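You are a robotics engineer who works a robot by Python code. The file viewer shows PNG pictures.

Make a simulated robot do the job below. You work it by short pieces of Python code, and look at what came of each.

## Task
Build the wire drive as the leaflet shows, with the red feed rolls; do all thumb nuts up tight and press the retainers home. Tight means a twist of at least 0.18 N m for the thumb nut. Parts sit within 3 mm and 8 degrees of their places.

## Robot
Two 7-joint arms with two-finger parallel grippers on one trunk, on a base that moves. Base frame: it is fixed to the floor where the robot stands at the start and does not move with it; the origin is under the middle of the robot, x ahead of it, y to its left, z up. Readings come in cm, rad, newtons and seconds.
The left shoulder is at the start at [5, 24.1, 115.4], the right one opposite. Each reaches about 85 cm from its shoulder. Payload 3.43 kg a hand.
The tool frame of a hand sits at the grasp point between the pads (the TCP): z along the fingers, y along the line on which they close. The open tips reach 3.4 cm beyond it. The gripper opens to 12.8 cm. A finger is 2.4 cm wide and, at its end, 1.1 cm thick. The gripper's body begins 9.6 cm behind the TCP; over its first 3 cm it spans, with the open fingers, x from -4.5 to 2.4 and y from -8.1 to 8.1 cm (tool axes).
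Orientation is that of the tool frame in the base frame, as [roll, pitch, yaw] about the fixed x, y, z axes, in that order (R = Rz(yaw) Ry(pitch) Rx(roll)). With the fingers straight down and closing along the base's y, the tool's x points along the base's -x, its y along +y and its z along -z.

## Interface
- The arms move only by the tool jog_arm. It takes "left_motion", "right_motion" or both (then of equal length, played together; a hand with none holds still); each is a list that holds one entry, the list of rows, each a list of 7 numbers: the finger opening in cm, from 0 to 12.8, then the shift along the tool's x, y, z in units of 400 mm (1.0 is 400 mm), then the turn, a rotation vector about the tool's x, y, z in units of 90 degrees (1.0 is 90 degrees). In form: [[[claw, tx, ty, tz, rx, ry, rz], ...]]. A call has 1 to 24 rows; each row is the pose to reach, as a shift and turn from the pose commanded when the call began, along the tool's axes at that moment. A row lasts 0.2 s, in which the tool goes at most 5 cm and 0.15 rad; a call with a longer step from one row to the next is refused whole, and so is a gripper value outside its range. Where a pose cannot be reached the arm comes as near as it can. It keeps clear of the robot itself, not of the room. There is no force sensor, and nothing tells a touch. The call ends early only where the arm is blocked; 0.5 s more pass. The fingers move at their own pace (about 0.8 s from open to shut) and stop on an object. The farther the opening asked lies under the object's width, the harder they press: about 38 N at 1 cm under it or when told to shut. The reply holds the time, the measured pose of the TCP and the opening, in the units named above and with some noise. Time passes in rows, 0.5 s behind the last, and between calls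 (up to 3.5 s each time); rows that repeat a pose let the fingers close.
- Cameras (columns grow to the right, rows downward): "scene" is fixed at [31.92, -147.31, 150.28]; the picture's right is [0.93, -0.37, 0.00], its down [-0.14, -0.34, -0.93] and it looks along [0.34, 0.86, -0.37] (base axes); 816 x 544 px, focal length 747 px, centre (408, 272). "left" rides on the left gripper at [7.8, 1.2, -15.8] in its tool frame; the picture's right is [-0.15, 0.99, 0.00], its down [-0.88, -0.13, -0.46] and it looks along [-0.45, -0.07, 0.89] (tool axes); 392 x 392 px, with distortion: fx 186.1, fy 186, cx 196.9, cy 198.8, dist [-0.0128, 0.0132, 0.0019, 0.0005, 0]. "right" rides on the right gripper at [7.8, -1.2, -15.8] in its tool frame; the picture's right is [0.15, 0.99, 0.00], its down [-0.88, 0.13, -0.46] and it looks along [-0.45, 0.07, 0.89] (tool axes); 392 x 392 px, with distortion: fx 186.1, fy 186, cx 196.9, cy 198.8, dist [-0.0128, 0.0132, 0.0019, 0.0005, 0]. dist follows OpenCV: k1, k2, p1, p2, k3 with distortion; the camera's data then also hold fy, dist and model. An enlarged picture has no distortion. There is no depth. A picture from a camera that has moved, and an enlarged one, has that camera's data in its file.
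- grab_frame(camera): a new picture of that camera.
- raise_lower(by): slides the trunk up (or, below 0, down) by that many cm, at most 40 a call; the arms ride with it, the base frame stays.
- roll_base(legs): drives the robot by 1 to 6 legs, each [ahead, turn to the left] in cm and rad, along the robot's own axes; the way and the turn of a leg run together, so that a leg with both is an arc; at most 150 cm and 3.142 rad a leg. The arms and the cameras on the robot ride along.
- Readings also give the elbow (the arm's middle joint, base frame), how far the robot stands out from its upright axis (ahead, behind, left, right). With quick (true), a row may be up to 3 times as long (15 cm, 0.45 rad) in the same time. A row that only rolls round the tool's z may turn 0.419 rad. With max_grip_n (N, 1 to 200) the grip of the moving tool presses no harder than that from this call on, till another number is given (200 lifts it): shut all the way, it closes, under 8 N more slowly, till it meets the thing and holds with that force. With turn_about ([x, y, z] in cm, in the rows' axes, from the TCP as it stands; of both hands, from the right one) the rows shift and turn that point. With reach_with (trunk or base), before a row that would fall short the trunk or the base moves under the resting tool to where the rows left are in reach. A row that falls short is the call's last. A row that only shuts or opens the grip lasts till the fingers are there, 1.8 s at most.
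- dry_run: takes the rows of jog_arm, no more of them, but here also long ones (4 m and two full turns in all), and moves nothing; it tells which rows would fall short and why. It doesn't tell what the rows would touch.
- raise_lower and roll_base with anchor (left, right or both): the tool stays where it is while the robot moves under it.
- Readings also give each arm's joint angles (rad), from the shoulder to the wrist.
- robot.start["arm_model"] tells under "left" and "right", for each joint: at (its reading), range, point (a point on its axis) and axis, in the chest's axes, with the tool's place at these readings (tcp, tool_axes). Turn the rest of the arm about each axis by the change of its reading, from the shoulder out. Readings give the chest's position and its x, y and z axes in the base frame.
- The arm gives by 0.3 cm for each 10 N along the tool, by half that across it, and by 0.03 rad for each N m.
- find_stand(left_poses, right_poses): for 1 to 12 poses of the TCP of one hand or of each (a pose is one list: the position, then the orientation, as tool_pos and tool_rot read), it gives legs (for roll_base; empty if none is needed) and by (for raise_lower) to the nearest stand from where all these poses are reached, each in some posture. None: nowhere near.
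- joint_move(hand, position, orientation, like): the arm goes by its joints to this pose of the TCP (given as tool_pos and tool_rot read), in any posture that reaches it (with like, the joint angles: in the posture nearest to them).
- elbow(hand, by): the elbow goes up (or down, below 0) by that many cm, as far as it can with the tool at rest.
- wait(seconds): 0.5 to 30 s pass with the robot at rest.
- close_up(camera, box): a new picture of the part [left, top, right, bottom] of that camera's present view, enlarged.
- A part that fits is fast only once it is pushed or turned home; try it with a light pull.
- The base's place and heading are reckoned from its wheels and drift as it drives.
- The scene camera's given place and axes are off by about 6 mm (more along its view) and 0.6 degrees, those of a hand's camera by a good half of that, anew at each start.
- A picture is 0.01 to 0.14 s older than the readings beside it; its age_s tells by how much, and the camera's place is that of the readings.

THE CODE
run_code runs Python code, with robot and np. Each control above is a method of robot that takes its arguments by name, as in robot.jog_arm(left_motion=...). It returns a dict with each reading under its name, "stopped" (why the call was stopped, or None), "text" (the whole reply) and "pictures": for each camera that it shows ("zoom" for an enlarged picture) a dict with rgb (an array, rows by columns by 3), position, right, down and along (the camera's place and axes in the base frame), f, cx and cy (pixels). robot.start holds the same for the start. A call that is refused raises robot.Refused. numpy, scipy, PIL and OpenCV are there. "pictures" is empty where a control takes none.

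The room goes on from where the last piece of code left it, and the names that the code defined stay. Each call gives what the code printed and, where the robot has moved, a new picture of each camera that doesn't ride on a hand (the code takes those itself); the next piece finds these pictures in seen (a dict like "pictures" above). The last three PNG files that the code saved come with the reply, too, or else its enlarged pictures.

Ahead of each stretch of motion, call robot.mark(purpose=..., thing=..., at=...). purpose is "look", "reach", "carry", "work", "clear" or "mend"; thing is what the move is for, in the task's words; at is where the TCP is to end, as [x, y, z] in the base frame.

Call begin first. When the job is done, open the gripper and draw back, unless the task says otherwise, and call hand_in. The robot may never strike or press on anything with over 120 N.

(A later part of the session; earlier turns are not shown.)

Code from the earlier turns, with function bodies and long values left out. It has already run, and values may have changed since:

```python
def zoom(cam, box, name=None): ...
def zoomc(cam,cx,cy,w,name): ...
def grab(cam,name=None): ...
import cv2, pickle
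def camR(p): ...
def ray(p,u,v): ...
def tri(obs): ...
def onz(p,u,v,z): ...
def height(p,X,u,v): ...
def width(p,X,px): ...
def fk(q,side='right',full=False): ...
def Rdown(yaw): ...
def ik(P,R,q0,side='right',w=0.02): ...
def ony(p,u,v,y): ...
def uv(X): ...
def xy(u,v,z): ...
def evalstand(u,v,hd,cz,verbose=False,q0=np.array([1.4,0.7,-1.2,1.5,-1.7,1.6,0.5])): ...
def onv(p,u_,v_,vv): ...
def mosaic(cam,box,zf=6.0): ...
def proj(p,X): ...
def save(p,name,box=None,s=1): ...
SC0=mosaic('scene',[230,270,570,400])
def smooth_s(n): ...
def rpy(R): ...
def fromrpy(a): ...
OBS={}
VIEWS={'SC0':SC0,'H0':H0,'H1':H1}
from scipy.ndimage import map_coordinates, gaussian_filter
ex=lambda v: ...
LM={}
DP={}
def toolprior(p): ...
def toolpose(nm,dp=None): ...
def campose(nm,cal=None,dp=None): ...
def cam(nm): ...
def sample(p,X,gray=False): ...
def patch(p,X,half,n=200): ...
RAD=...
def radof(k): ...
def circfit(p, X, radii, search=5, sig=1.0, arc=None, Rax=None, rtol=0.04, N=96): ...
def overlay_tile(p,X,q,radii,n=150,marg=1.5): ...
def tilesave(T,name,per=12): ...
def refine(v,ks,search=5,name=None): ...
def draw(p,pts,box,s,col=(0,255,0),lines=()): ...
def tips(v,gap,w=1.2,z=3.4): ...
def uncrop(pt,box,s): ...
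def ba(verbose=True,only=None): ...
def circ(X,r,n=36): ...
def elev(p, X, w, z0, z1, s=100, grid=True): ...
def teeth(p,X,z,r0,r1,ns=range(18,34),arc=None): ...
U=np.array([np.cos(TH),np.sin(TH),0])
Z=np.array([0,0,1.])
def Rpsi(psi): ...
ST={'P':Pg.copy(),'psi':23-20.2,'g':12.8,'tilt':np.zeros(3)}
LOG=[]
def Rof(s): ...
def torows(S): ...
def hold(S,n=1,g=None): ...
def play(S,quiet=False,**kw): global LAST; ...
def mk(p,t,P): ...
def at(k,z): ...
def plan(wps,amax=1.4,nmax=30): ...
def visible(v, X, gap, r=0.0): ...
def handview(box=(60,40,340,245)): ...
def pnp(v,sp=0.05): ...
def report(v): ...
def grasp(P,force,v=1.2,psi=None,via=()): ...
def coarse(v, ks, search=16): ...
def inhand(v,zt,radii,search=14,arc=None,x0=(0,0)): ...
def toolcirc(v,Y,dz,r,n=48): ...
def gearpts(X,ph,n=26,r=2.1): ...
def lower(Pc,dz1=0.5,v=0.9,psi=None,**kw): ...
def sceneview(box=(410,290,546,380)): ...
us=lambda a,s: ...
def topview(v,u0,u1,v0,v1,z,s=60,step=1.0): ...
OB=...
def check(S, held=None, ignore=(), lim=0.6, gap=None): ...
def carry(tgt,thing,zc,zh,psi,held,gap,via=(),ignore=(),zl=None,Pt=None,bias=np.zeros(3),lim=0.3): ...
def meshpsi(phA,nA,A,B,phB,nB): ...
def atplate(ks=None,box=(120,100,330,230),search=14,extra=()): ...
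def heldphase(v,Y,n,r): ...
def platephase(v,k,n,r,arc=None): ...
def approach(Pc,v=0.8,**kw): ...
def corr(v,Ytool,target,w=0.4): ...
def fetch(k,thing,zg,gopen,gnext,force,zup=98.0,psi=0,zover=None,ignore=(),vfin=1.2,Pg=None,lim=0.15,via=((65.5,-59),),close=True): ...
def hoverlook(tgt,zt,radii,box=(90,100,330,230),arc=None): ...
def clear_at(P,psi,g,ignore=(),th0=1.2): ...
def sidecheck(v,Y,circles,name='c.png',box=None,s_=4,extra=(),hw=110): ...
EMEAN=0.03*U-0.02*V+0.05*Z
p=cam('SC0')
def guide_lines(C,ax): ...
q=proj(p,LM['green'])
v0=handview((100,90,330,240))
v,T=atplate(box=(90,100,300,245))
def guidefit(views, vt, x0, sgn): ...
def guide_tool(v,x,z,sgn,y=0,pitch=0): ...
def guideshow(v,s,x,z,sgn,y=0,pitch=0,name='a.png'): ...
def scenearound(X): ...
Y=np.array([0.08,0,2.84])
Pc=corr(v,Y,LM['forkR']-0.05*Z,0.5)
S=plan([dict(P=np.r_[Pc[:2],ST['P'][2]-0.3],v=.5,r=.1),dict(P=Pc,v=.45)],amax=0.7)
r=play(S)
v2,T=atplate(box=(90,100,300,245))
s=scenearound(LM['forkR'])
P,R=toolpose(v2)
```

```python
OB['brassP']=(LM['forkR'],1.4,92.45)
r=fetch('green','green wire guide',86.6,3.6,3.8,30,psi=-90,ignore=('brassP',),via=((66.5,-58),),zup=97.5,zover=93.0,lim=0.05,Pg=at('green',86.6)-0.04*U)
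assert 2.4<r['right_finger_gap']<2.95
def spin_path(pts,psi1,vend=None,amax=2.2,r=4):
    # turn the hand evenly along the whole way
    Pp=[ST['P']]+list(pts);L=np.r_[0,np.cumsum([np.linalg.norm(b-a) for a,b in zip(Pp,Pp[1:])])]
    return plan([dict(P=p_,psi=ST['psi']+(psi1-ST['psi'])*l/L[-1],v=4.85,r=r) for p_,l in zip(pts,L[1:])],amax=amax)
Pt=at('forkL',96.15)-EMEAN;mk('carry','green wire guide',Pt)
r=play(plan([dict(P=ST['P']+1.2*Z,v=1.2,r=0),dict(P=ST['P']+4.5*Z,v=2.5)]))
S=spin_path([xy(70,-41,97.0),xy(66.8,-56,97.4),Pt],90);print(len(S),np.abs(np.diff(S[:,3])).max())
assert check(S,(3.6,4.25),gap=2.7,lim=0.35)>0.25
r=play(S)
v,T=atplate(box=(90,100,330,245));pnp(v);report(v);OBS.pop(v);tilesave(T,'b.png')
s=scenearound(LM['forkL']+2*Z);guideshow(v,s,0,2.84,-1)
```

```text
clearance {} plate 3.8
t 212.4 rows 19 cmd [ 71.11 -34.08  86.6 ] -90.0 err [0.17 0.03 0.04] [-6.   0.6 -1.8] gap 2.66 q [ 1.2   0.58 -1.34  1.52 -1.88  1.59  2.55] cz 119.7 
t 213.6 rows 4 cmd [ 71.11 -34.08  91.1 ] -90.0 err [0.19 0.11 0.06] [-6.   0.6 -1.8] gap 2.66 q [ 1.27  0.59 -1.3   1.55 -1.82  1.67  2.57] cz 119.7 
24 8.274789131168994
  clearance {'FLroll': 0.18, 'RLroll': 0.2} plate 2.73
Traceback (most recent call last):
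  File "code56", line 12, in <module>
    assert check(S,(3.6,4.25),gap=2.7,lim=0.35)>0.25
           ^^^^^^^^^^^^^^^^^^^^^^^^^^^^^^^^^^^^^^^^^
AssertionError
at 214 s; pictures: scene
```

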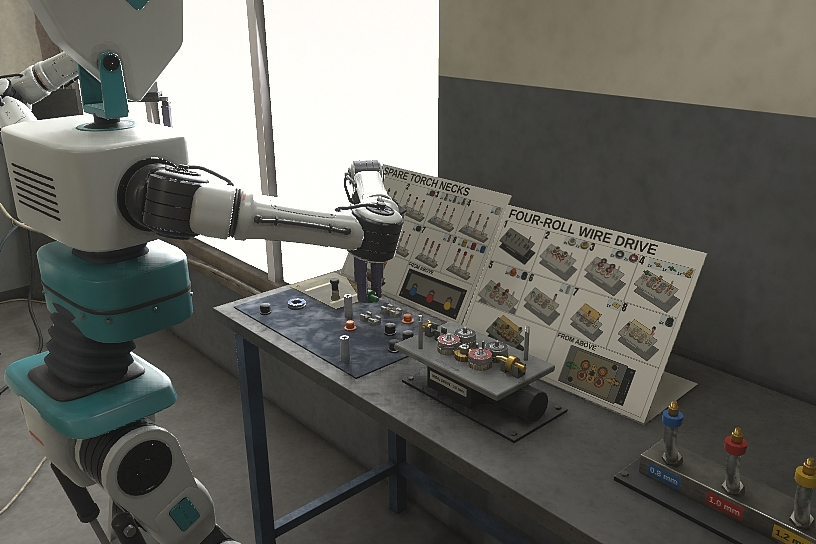

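```python
r=play(S)
v,T=atplate(box=(90,100,330,245));pnp(v);report(v);OBS.pop(v);tilesave(T,'b.png')
s=scenearound(LM['forkL']+2*Z);guideshow(v,s,0,2.84,-1)
```

```text
t 218.7 rows 24 cmd [ 66.13 -59.6   96.1 ] 90.0 err [ 0.05 -0.1   0.15] [-2.   2.6  0.6] gap 2.66 q [ 1.31  1.28 -1.26  1.73 -1.63  1.65 -1.06] cz 119.73 
(np.float64(4.471807553633004), 4, 0) ['RL', 'm1', 'm2', 'postL']
H32 pnp [-0.071 -0.007 -0.01 ] [-0.   0.1 -0.4] {'RL': (-0.0, 0.4), 'm1': (-0.5, -0.5), 'm2': (-0.1, 0.2), 'postL': (0.2, -0.2)}
H32 true-cmd [-0.049 -0.058  0.065] rot [-2.4  2.   1. ]
at 219 s; pictures: scene, b.png, a.png
```

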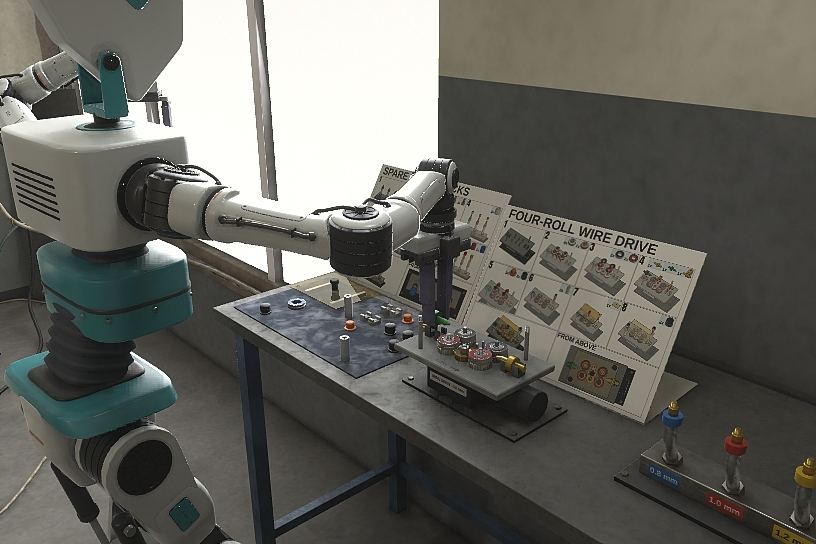

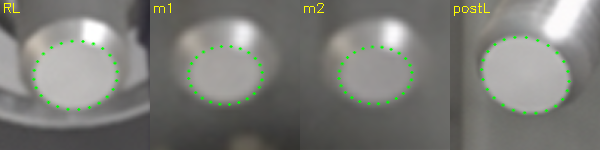

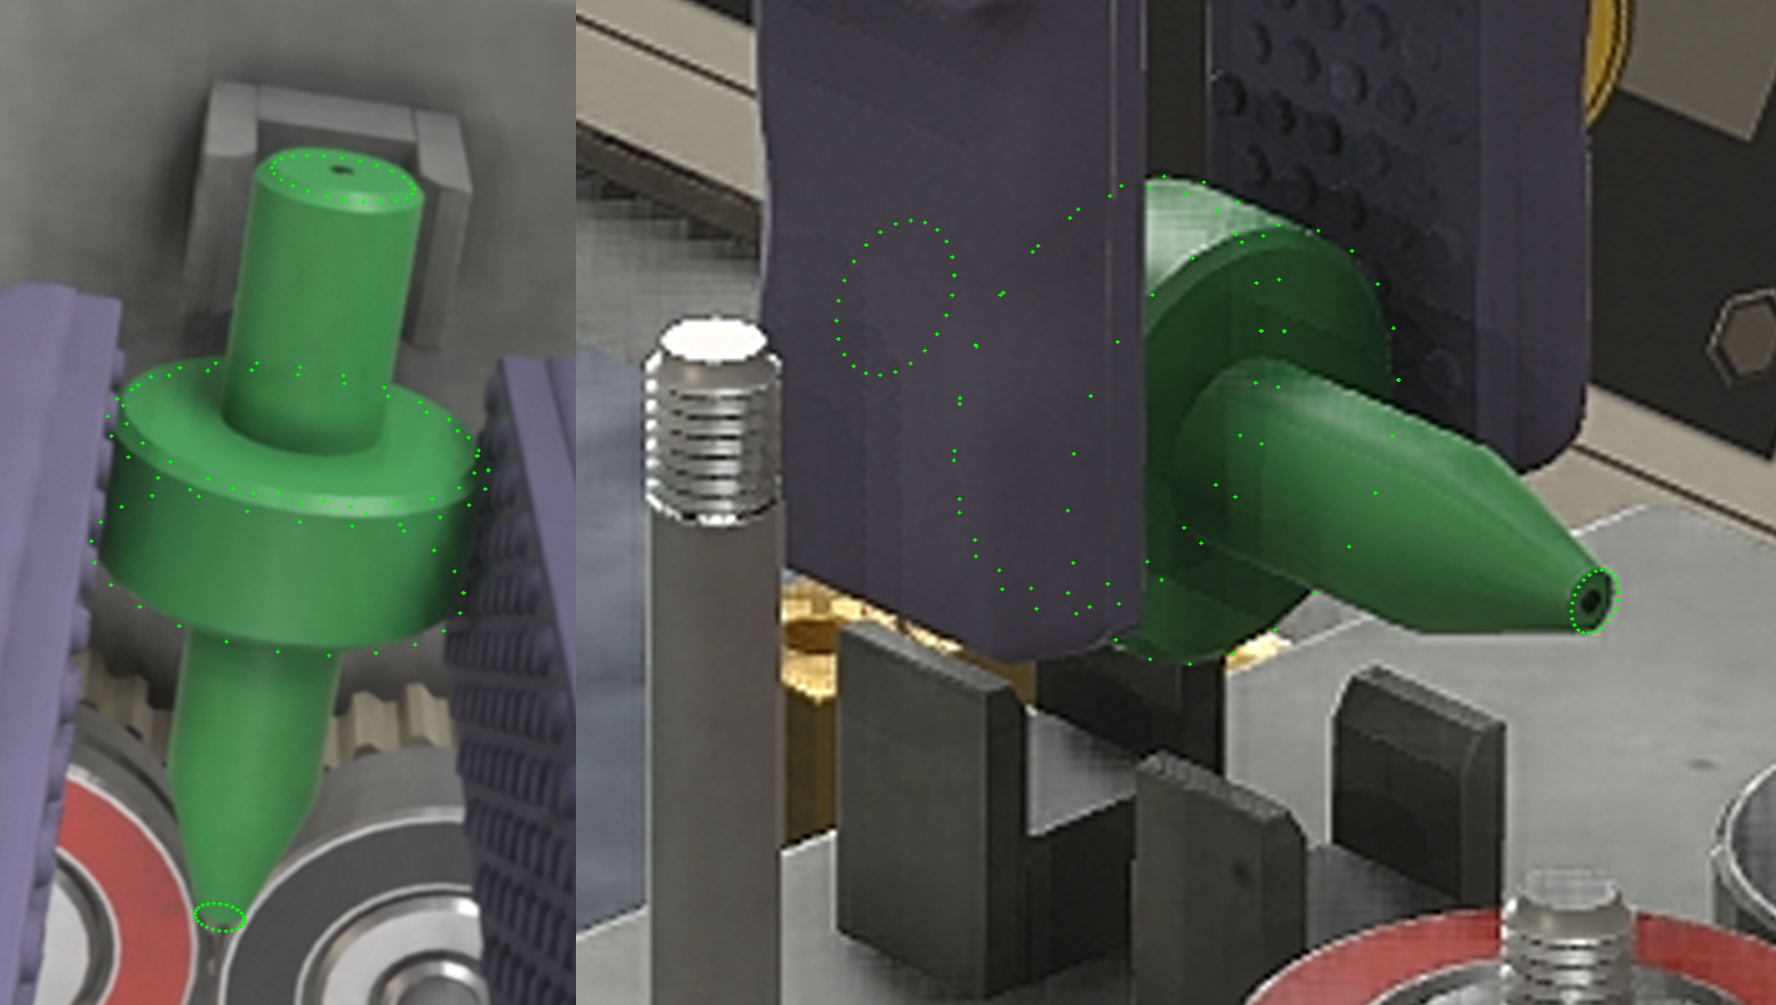

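```python
Y=np.array([0.06,-0.01,2.84]);Pc=corr(v,Y,LM['forkL']-0.05*Z,0.5);print(uv(Pc))
S=plan([dict(P=np.r_[Pc[:2],ST['P'][2]-0.3],v=.5,r=.1),dict(P=Pc,v=.45)],amax=0.7);r=play(S)
v2,T=atplate(box=(90,100,330,245));pnp(v2);report(v2);OBS.pop(v2)
s=scenearound(LM['forkL']);guideshow(v2,s,0.06,2.84,-1);P,R=toolpose(v2);print(uv(P+R@Y))
```

```text
[ 66.185 -59.634  93.752]
t 220.2 rows 6 cmd [ 66.19 -59.63  93.75] 90.0 err [0.03 0.   0.21] [-4.   2.6 -0.4] gap 2.66 q [ 1.27  1.28 -1.28  1.73 -1.66  1.59 -1.06] cz 119.74 
(np.float64(4.29772320679749), 0, -1) ['RL', 'postL']
H34 pnp [0.005 0.005 0.027] [-0.1 -0.1  0.1] {'RL': (0.3, 0.1), 'postL': (-0.2, -0.1)}
H34 true-cmd [0.019 0.006 0.13 ] rot [-3.5  1.9 -1.4]
[ 66.189 -59.578  91.043]
at 220 s; pictures: scene, a.png
```

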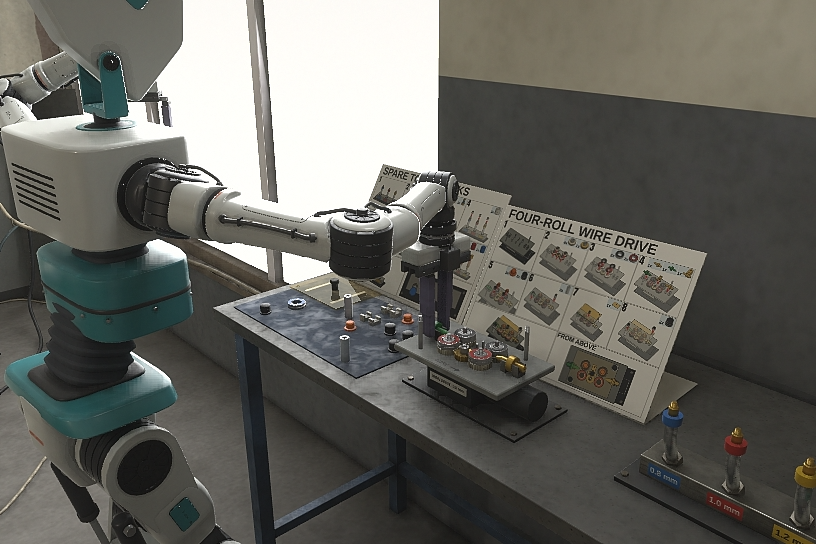

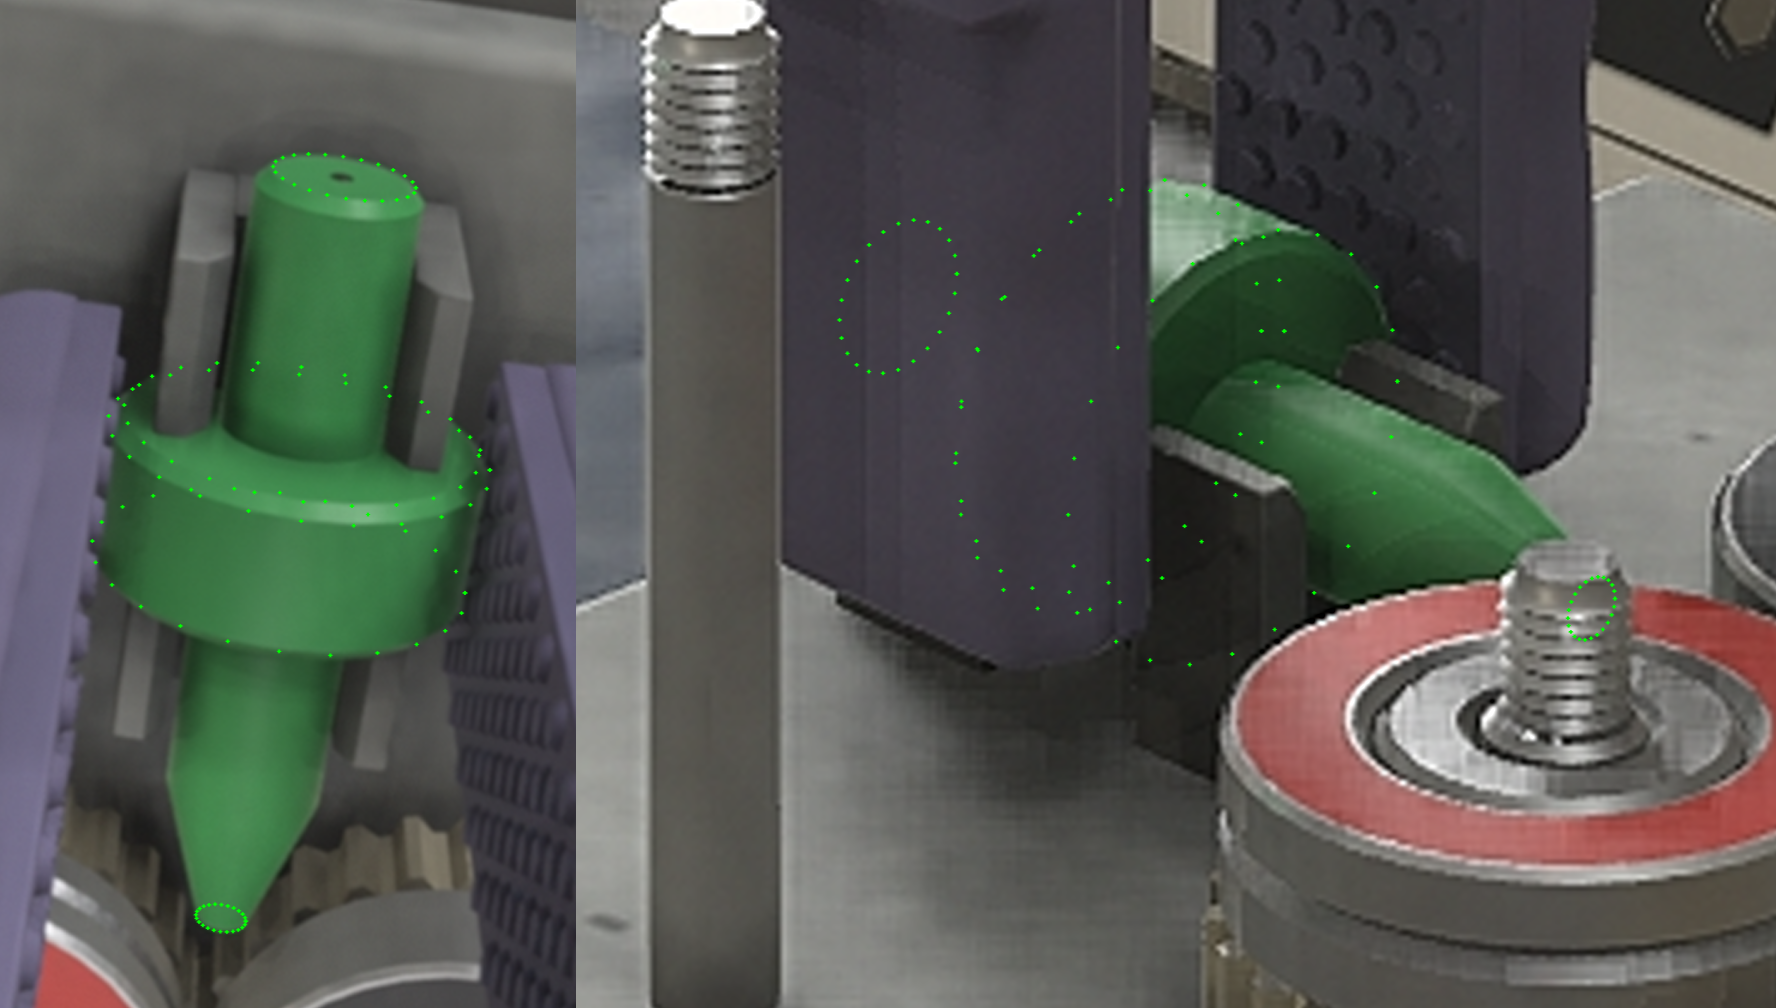

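```python
OB['greenP']=(LM['forkL'],1.4,92.45)
Pg=at('mid',87.4)+0.05*U
Sx=np.array([np.r_[ST['P']+3.5*Z,90,3.6,0,0,0],np.r_[Pg+6*Z,176.7,2.6,0,0,0],np.r_[Pg,176.7,2.6,0,0,0]])
print(robot.dry_run(right_motion=[torows(Sx)])['text'])
r=fetch('mid','middle wire guide',87.4,3.6,2.6,30,psi=176.7,ignore=('greenP',),via=(),zup=97.3,zover=93.5,lim=0.05,Pg=Pg)
assert 1.25<r['right_finger_gap']<1.75
v0=handview((130,110,270,230));save(VIEWS[v0],'a.png')
```

```text
every row is in reach
  clearance {} plate 1.23
t 226.1 rows 20 cmd [ 75.76 -47.09  87.4 ] 176.7 err [0.18 0.08 0.07] [-2.5  2.1 -2.4] gap 1.55 q [ 1.27  0.78 -1.38  1.34 -1.77  1.51 -2.46] cz 119.88
at 226 s; pictures: scene, a.png
```

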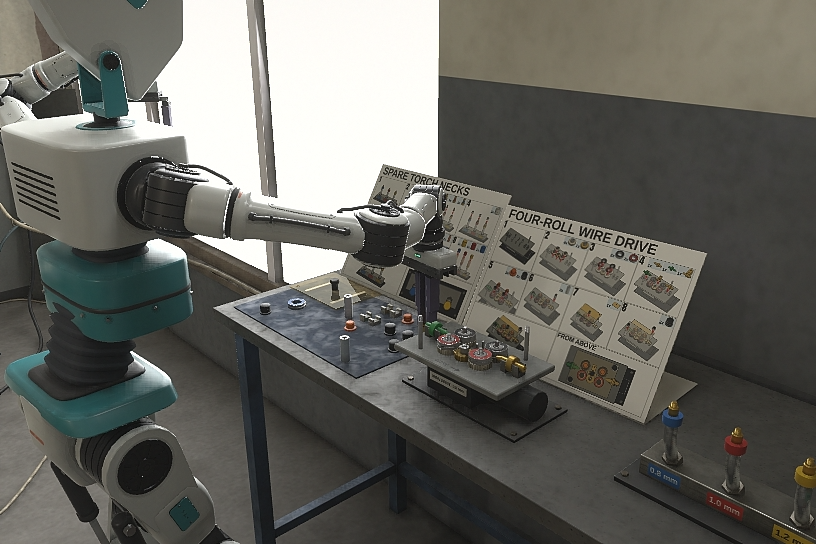

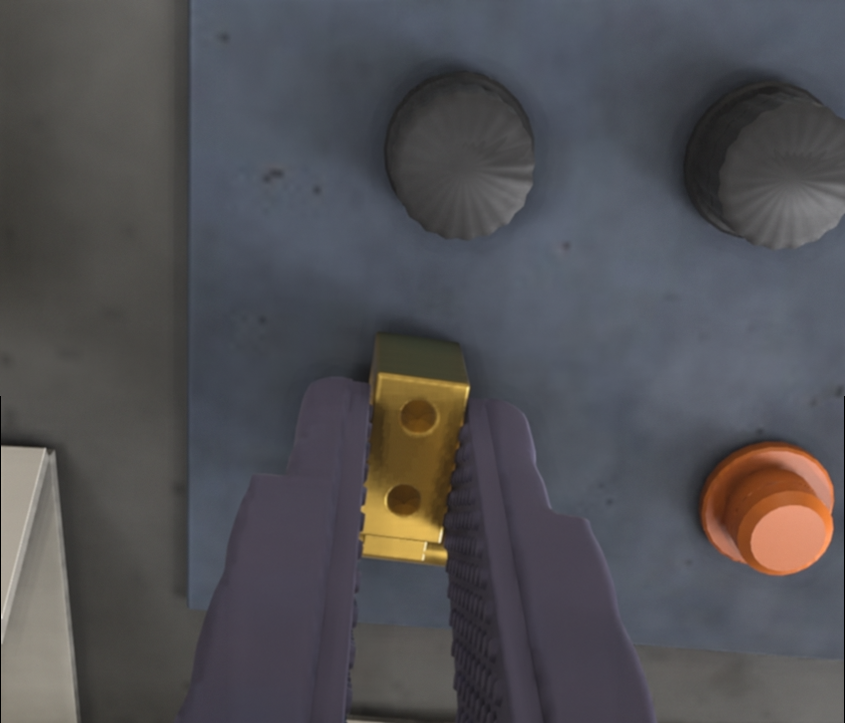

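```python
LM['dow']=(LM['m1']+LM['m2'])/2
Pt=at('dow',97.1)-EMEAN;mk('carry','middle wire guide',Pt)
r=play(plan([dict(P=ST['P']+1.2*Z,v=1.2,r=0),dict(P=ST['P']+5*Z,v=2.5)]))
S=spin_path([xy(73.5,-51,99.0),xy(68.6,-67,99.3),Pt],0,r=2);print(len(S),np.abs(np.diff(S[:,3])).max())
assert check(S,(2.0,5.15),gap=1.6,lim=0.6)>0.15
r=play(S)
v,T=atplate(box=(80,100,330,240),extra=('m1','m2'));pnp(v);report(v);OBS.pop(v)
Ys=[]
for x0 in (0.8,-0.8):
    Y_,t,rs=inhand(v,2.72,(0.34,),search=16,x0=(x0+0.15,0));Ys.append(Y_);T.append(cv2.resize(t,(150,150)));print(Y_,rs)
tilesave(T,'b.png');save(VIEWS[v],'a.png')
Ym=(Ys[0]+Ys[1])/2
def block_lines(v,Ym):
    P,R=toolpose(v);L=[]
    for dz in (0,2.45): L.append([P+R@(Ym+[a,b,dz]) for a,b in ((1.53,.78),(1.53,-.78),(-1.53,-.78),(-1.53,.78),(1.53,.78))])
    return L
s=scenearound(LM['dow']+2*Z);p=cam(s);q=proj(p,LM['dow']+2*Z);save(draw(p,np.vstack(block_lines(v,Ym)),[q[0]-130,q[1]-100,q[0]+130,q[1]+120],4,lines=block_lines(v,Ym)[1:]),'c.png')
```

```text
t 227.7 rows 5 cmd [ 75.76 -47.09  92.4 ] 176.7 err [ 0.27 -0.11  0.17] [-2.5  2.1 -2.4] gap 1.55 q [ 1.35  0.79 -1.35  1.37 -1.74  1.61 -2.45] cz 119.88 
24 8.13728896492988
  clearance {'RL': 0.01, 'RRroll': 0.23, 'RLroll': 0.23} plate 2.78
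Traceback (most recent call last):
  File "code60", line 6, in <module>
    assert check(S,(2.0,5.15),gap=1.6,lim=0.6)>0.15
           ^^^^^^^^^^^^^^^^^^^^^^^^^^^^^^^^^^^^^^^^
AssertionError
at 228 s; pictures: scene
```

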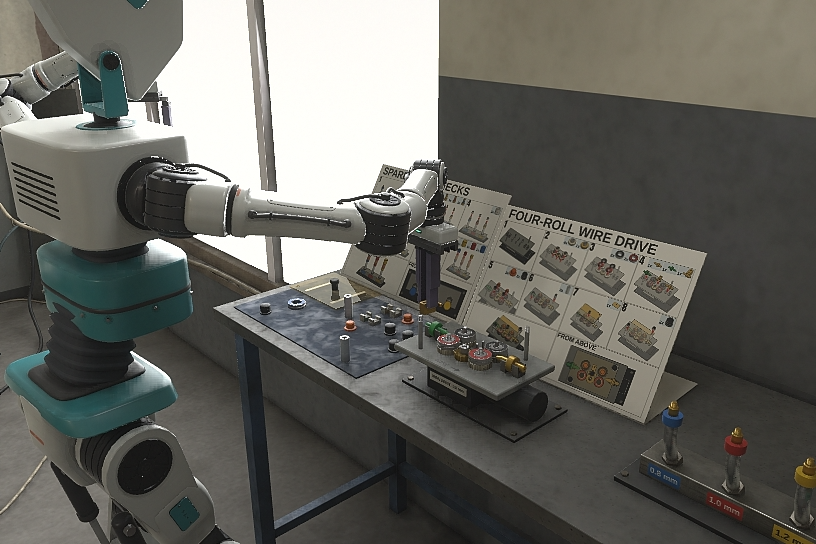

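```python
for k in ('FL','FR','RL','RR'): OB[k]=(LM[k],.42,92.7)
S=spin_path([xy(73.5,-51,99.0),xy(68.2,-68.5,99.4),Pt],0,r=1.5);print(len(S),np.abs(np.diff(S[:,3])).max())
assert check(S,(2.0,5.15),gap=1.6,lim=0.6)>0.15
r=play(S)
v,T=atplate(box=(80,100,330,240),extra=('m1','m2'));pnp(v);report(v);OBS.pop(v)
Ys=[]
for x0 in (0.8,-0.8):
    Y_,t,rs=inhand(v,2.72,(0.34,),search=16,x0=(x0+0.15,0));Ys.append(Y_);T.append(cv2.resize(t,(150,150)));print(Y_,rs)
tilesave(T,'b.png');save(VIEWS[v],'a.png')
Ym=(Ys[0]+Ys[1])/2
def block_lines(v,Ym):
    P,R=toolpose(v);L=[]
    for dz in (0,2.45): L.append([P+R@(Ym+[a,b,dz]) for a,b in ((1.53,.78),(1.53,-.78),(-1.53,-.78),(-1.53,.78),(1.53,.78))])
    return L
s=scenearound(LM['dow']+2*Z);p=cam(s);q=proj(p,LM['dow']+2*Z);save(draw(p,np.vstack(block_lines(v,Ym)),[q[0]-130,q[1]-100,q[0]+130,q[1]+120],4,lines=block_lines(v,Ym)[1:]),'c.png')
```

```text
24 8.137287361153206
  clearance {'RRroll': 0.23, 'RLroll': 0.23} plate 2.78
t 232.8 rows 24 cmd [ 68.14 -68.8   97.05] 0.0 err [0.08 0.1  0.05] [-0.6  0.  -0.6] gap 1.55 q [ 1.32  1.31 -1.23  1.44 -1.65  1.66  0.2 ] cz 119.99 
(np.float64(4.223819115865876), -7, -2) ['RL', 'RR', 'postR']
H37 pnp [-0.005 -0.113  0.035] [ 0.1 -0.   0.6] {'RL': (0.2, 3.1), 'RR': (-0.5, -1.8), 'postR': (0.6, -0.1)}
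H37 true-cmd [ 0.036 -0.061  0.06 ] rot [-0.3 -0.4 -0.5]
[0.947 0.002 2.72 ] [0.322]
[-0.641 -0.004  2.72 ] [0.303]
at 233 s; pictures: scene, b.png, a.png, c.png
```

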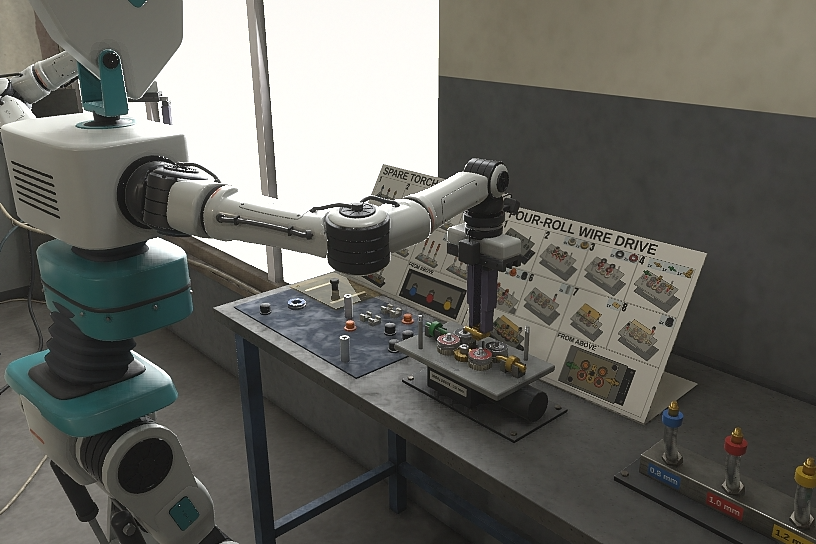

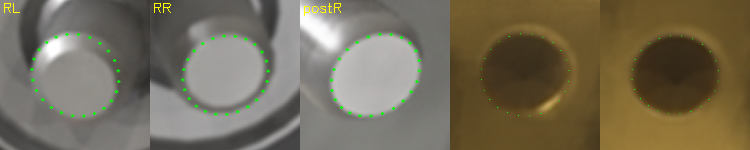

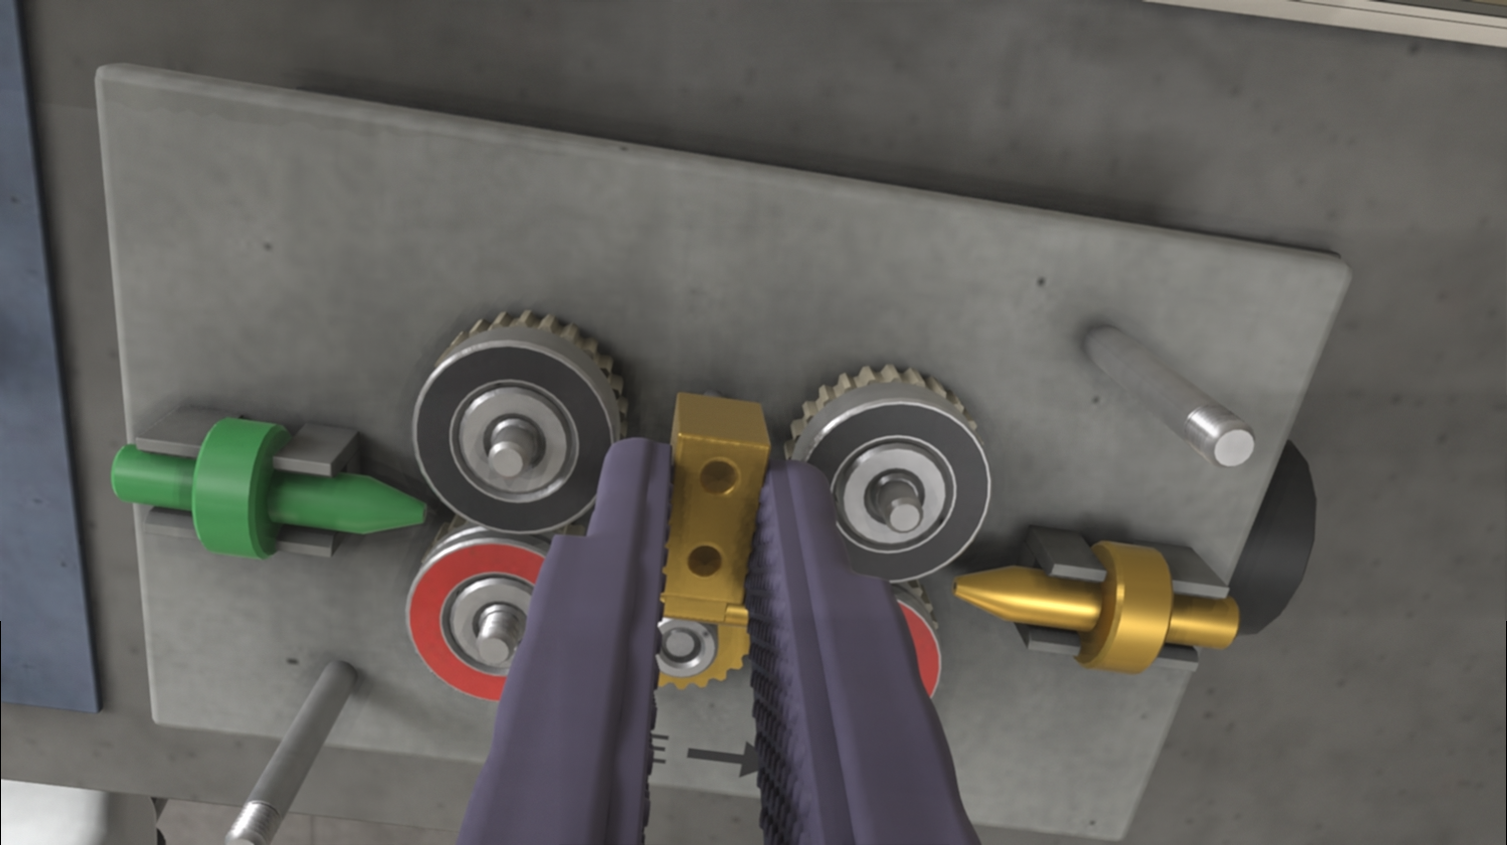

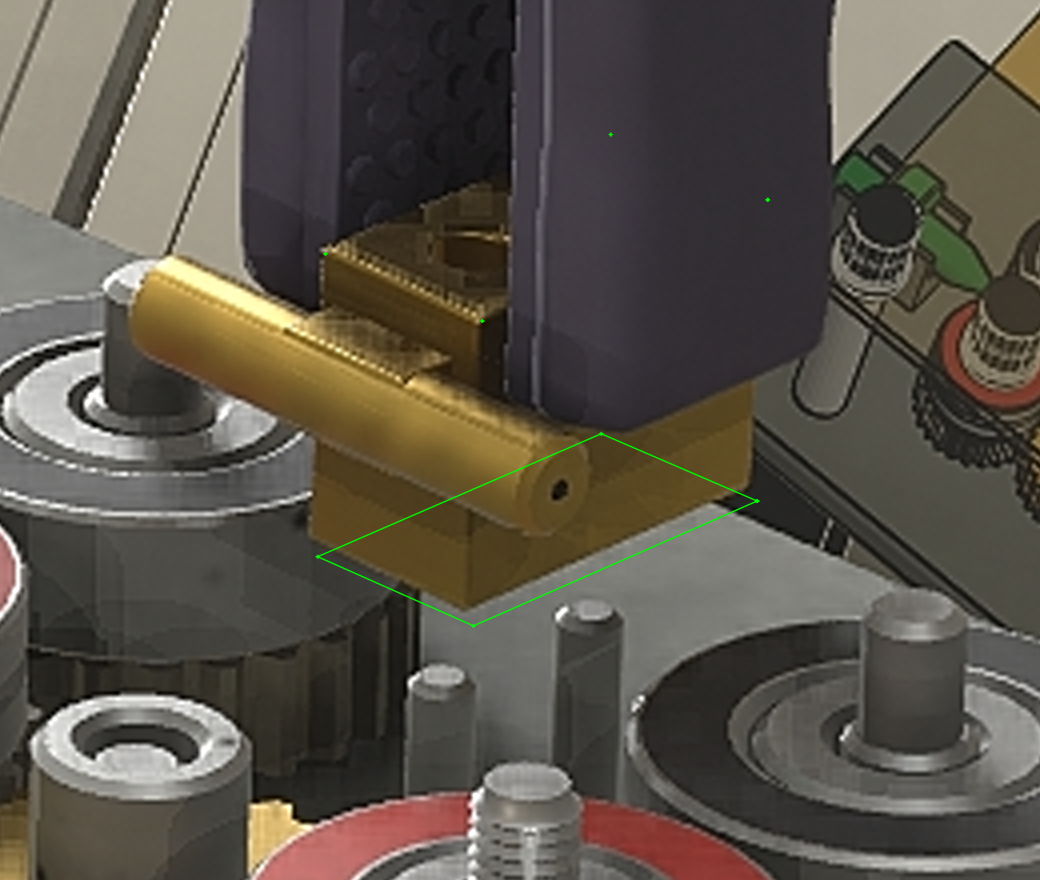

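```python
RAD['RL']=RAD['RR']=(0.275,)
_cf=circfit
def circfit(p,X,radii,search=5,**kw):
    if max(radii)<0.31 and 'rtol' not in kw: kw['rtol']=0.012
    return _cf(p,X,radii,search,**kw)
T,o=refine(v,['RL','RR','postR','FL'],search=4,name='b.png');pnp(v);report(v);OBS.pop(v)
Yb=Ym+np.array([-0.05,0,2.38]);P,R=toolpose(v);print('bottom now',uv(P+R@Yb),'dowels',uv(LM['dow']),uv(LM['m2']-LM['m1']))
Pc=corr(v,Yb,LM['dow'],0.5);Pc[2]=91.67+3.4+0.12-0.05;print(uv(Pc))
S=plan([dict(P=np.r_[Pc[:2],ST['P'][2]-0.5],v=.5,r=.1),dict(P=Pc,v=.35)],amax=0.7);r=play(S)
v2,T=atplate(box=(80,100,330,240),extra=('m1','m2'));pnp(v2);report(v2);OBS.pop(v2)
for x0 in (0.8,-0.8): print(inhand(v2,2.72,(0.34,),search=16,x0=(x0+0.15,0))[0])
s=scenearound(LM['dow']+2*Z);p=cam(s);q=proj(p,LM['dow']+2*Z);save(draw(p,np.vstack(block_lines(v2,Ym)),[q[0]-130,q[1]-80,q[0]+130,q[1]+140],4),'c.png');save(VIEWS[v2],'a.png',box=(400,250,1100,800),s=1.5)
```

```text
H37 pnp [ 0.01  -0.096  0.066] [-0.2 -0.  -0. ] {'RL': (-0.4, -0.1), 'RR': (0.2, 0.2), 'postR': (0.3, 0.0), 'FL': (0.2, -0.0)}
H37 true-cmd [ 0.051 -0.044  0.091] rot [-0.6 -0.4 -1.2]
bottom now [ 68.301 -68.844  92.041] dowels [ 68.175 -68.817  91.024] [ 1.601 -0.004 -0.002]
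[ 68.029 -68.783  95.14 ]
t 234.3 rows 6 cmd [ 68.03 -68.78  95.14] 0.0 err [0.12 0.03 0.97] [-3.6 -7.   2.4] gap 1.55 q [ 1.29  1.3  -1.23  1.45 -1.66  1.62  0.2 ] cz 120.11 
(np.float64(2.9845827245351075), -3, -9) ['RL', 'RR', 'postR']
H39 pnp [-0.111  0.027  0.118] [0.3 0.6 1.7] {'RL': (-1.1, 4.0), 'RR': (4.3, 0.8), 'postR': (-0.4, -3.0)}
H39 true-cmd [-0.05   0.042  0.603] rot [-3.1 -5.7  2.9]
[ 0.947 -0.001  2.72 ]
[-0.649 -0.008  2.72 ]
at 234 s; pictures: scene, b.png, c.png, a.png
```

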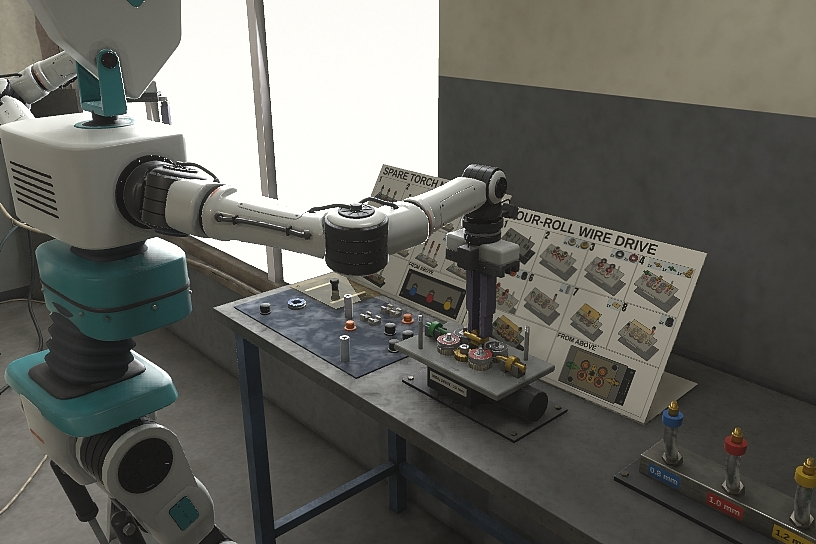

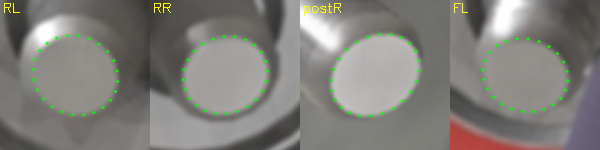

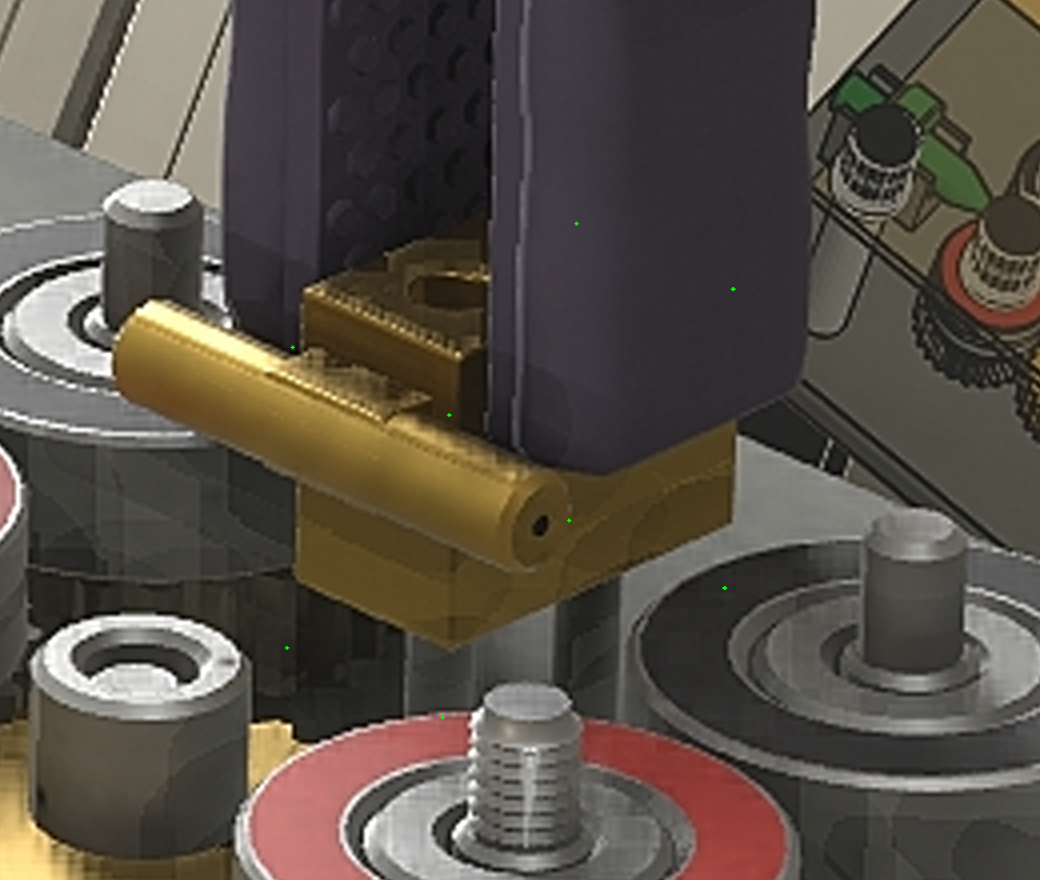

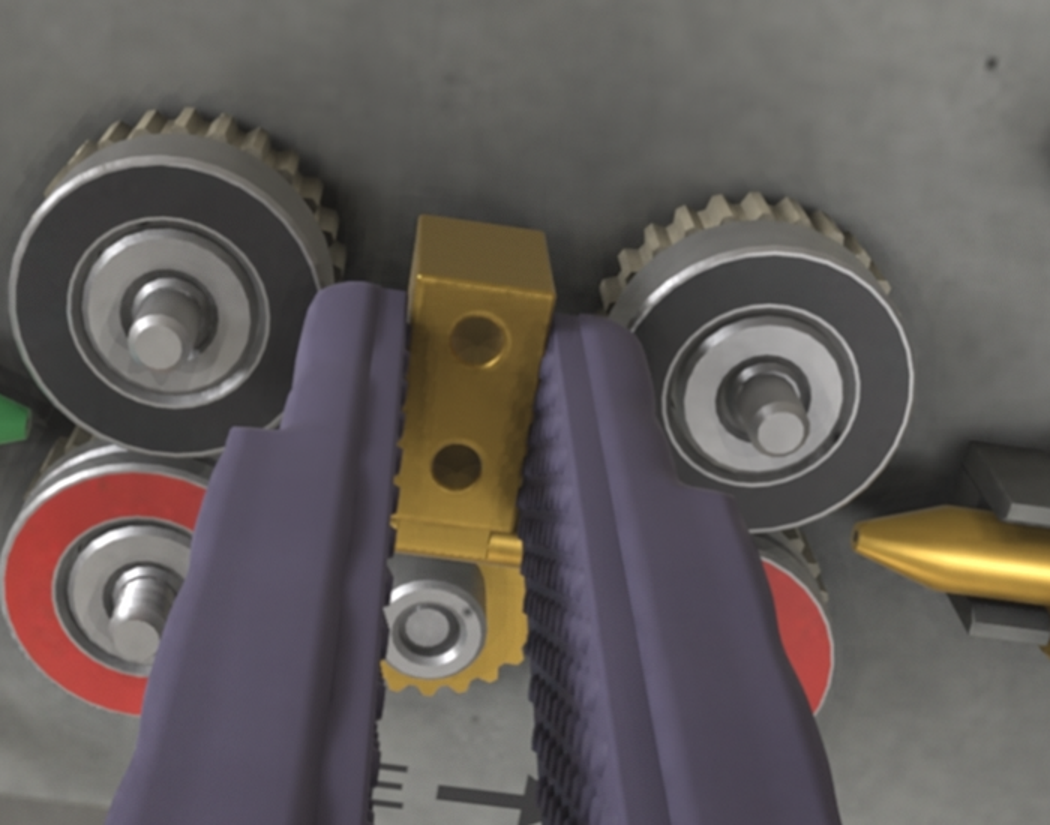

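```python
def rawprior(v):
    VIEWS[v]['read']['right_tool_pos']=VIEWS[v]['raw'];VIEWS[v].pop('_tp',None);DP.pop(v,None)
rawprior(v2);ks=['RL','RR','postR','FL'];print(coarse(v2,ks,10));T,o=refine(v2,ks,search=4,name='b.png');pnp(v2,0.1);report(v2);OBS.pop(v2)
P,R=toolpose(v2);print('top centre',uv(P+R@Ym),'bottom (no tilt)',uv(P+R@(Ym+[0,0,2.38])))
p=cam(s);bx=[q[0]-130,q[1]-80]
for nm,pt in dict(near=(452,649),left=(296,578),right=(733,520)).items():
    print(nm,[uv(onz(p,*uncrop(pt,bx,4),z)).round(2) for z in (90.95,91.02)])
for nm,pt in dict(tl=(304,290),tn=(461,356)).items(): print(nm,[uv(onz(p,*uncrop(pt,bx,4),z)).round(2) for z in (93.3,93.37)])
save(topview(v2,65.5,70.5,-70.5,-67,(P+R@Ym)[2],180,.5),'a.png')
L=block_lines(v2,Ym);save(draw(p,list(np.vstack(L))+list(circ(at('m1',90.3),.25,8))+list(circ(at('m2',90.3),.25,8)),[q[0]-80,q[1]-30,q[0]+80,q[1]+110],7),'c.png')
```

```text
(np.float64(4.357762196466192), 3, -1)
H39 pnp [-0.008  0.045  0.011] [-0.1 -0.1 -0.3] {'RL': (-0.3, -0.1), 'RR': (0.2, 0.5), 'postR': (-0.0, 0.0), 'FL': (0.1, -0.5)}
H39 true-cmd [0.115 0.077 0.981] rot [-3.5 -6.4  0.9]
top centre [ 68.314 -68.715  93.402] bottom (no tilt) [ 68.329 -68.723  91.022]
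near [array([ 66.93, -69.35,  90.95]), array([ 66.83, -69.44,  91.02])]
left [array([ 66.94, -67.77,  90.95]), array([ 66.84, -67.86,  91.02])]
right [array([ 70.02, -69.3 ,  90.95]), array([ 69.92, -69.4 ,  91.02])]
tl [array([ 66.94, -67.77,  93.3 ]), array([ 66.83, -67.87,  93.37])]
tn [array([ 66.97, -69.32,  93.3 ]), array([ 66.86, -69.42,  93.37])]
at 234 s; pictures: b.png, a.png, c.png
```

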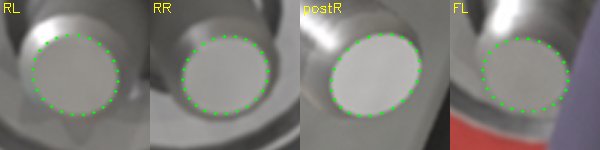

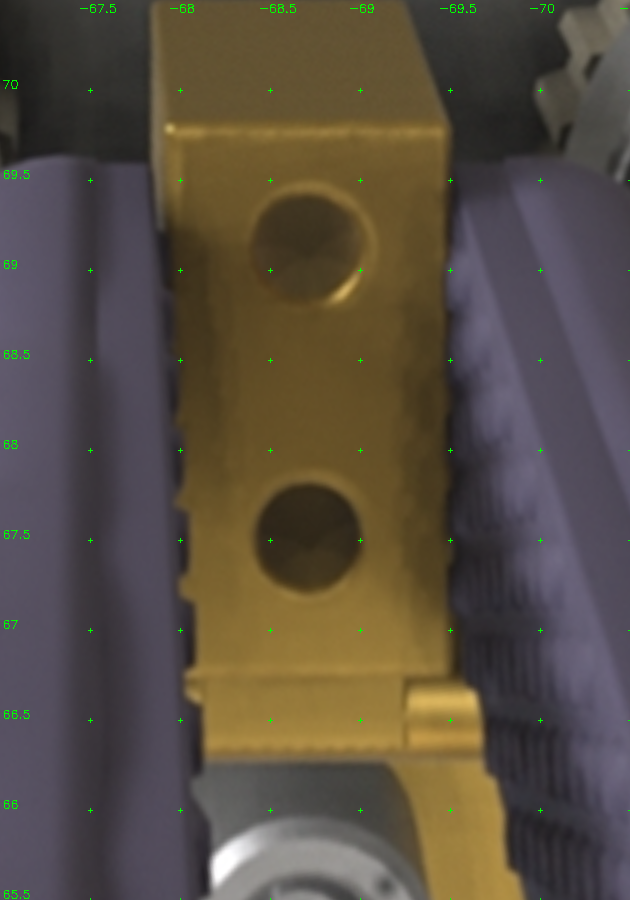

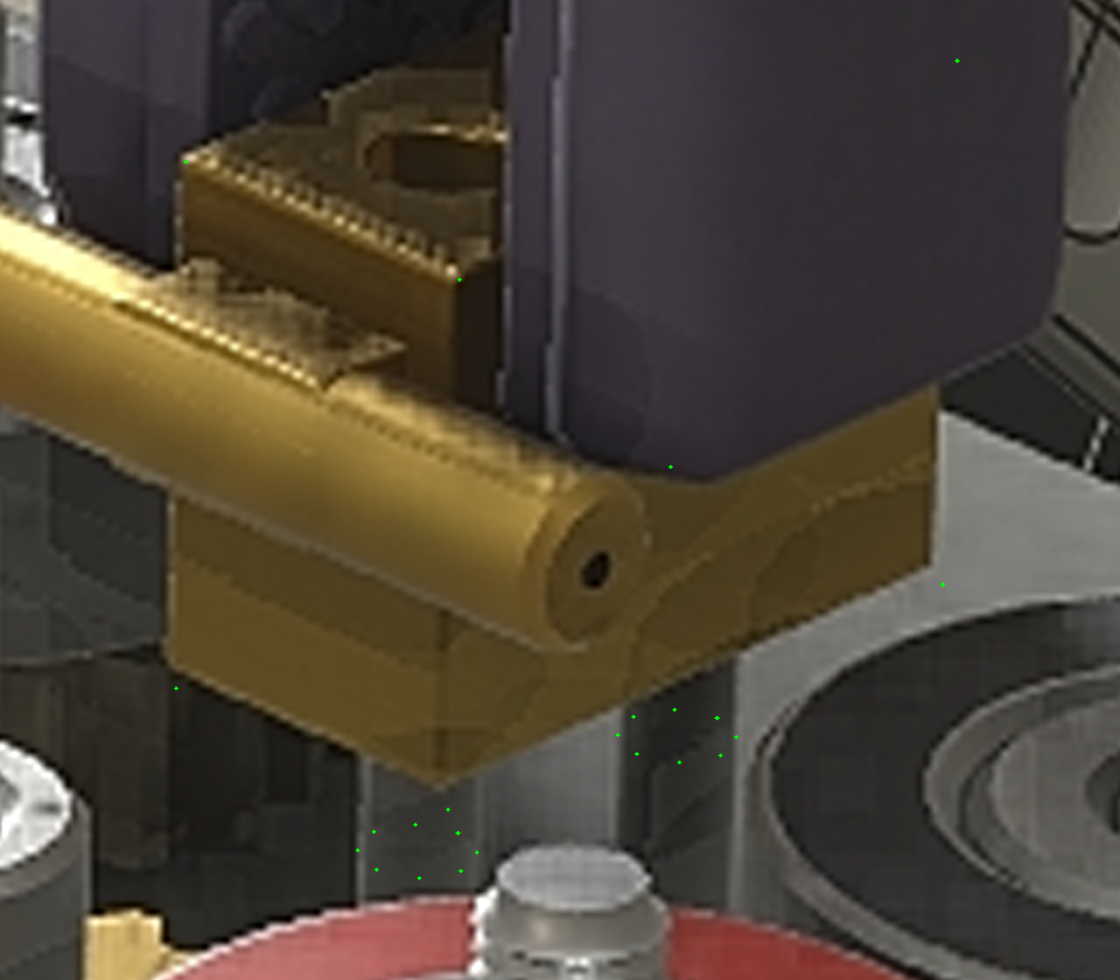

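```python
d=LM['dow']-(P+R@(Ym+[-0.02,0,2.38]));d[2]=0;print(uv(d))
P1=ST['P']+0.85*d;mk('mend','middle wire guide',P1)
S=np.array([np.r_[p_,0,0,0,0,0] for p_ in [np.r_[ST['P'][:2],95.6],np.r_[ST['P'][:2]+0.3*d[:2],96.0],np.r_[P1[:2],96.05],np.r_[P1[:2],96.0],np.r_[P1[:2],95.85],np.r_[P1[:2],95.65]]])
r=play(S)
if LOG[-1][1][2]<0.25:
    r=play(plan([dict(P=np.r_[P1[:2],95.14],v=.35)],amax=.7))
s=scenearound(LM['dow']+2*Z);p=cam(s);q=proj(p,LM['dow']+2*Z);save(draw(p,[],[q[0]-130,q[1]-80,q[0]+130,q[1]+140],4),'c.png')
```

```text
[-0.135 -0.094  0.   ]
t 235.7 rows 6 cmd [ 67.91 -68.86  95.65] 0.0 err [ 0.16 -0.02  0.1 ] [ 0.4 -4.   2.4] gap 1.54 q [ 1.28  1.31 -1.23  1.46 -1.65  1.62  0.2 ] cz 120.15 
t 236.3 rows 2 cmd [ 67.91 -68.86  95.14] 0.0 err [ 0.09 -0.08 -0.01] [ 1.6 -6.   0.4] gap 1.54 q [ 1.27  1.32 -1.23  1.46 -1.65  1.6   0.2 ] cz 120.15
at 236 s; pictures: scene, c.png
```

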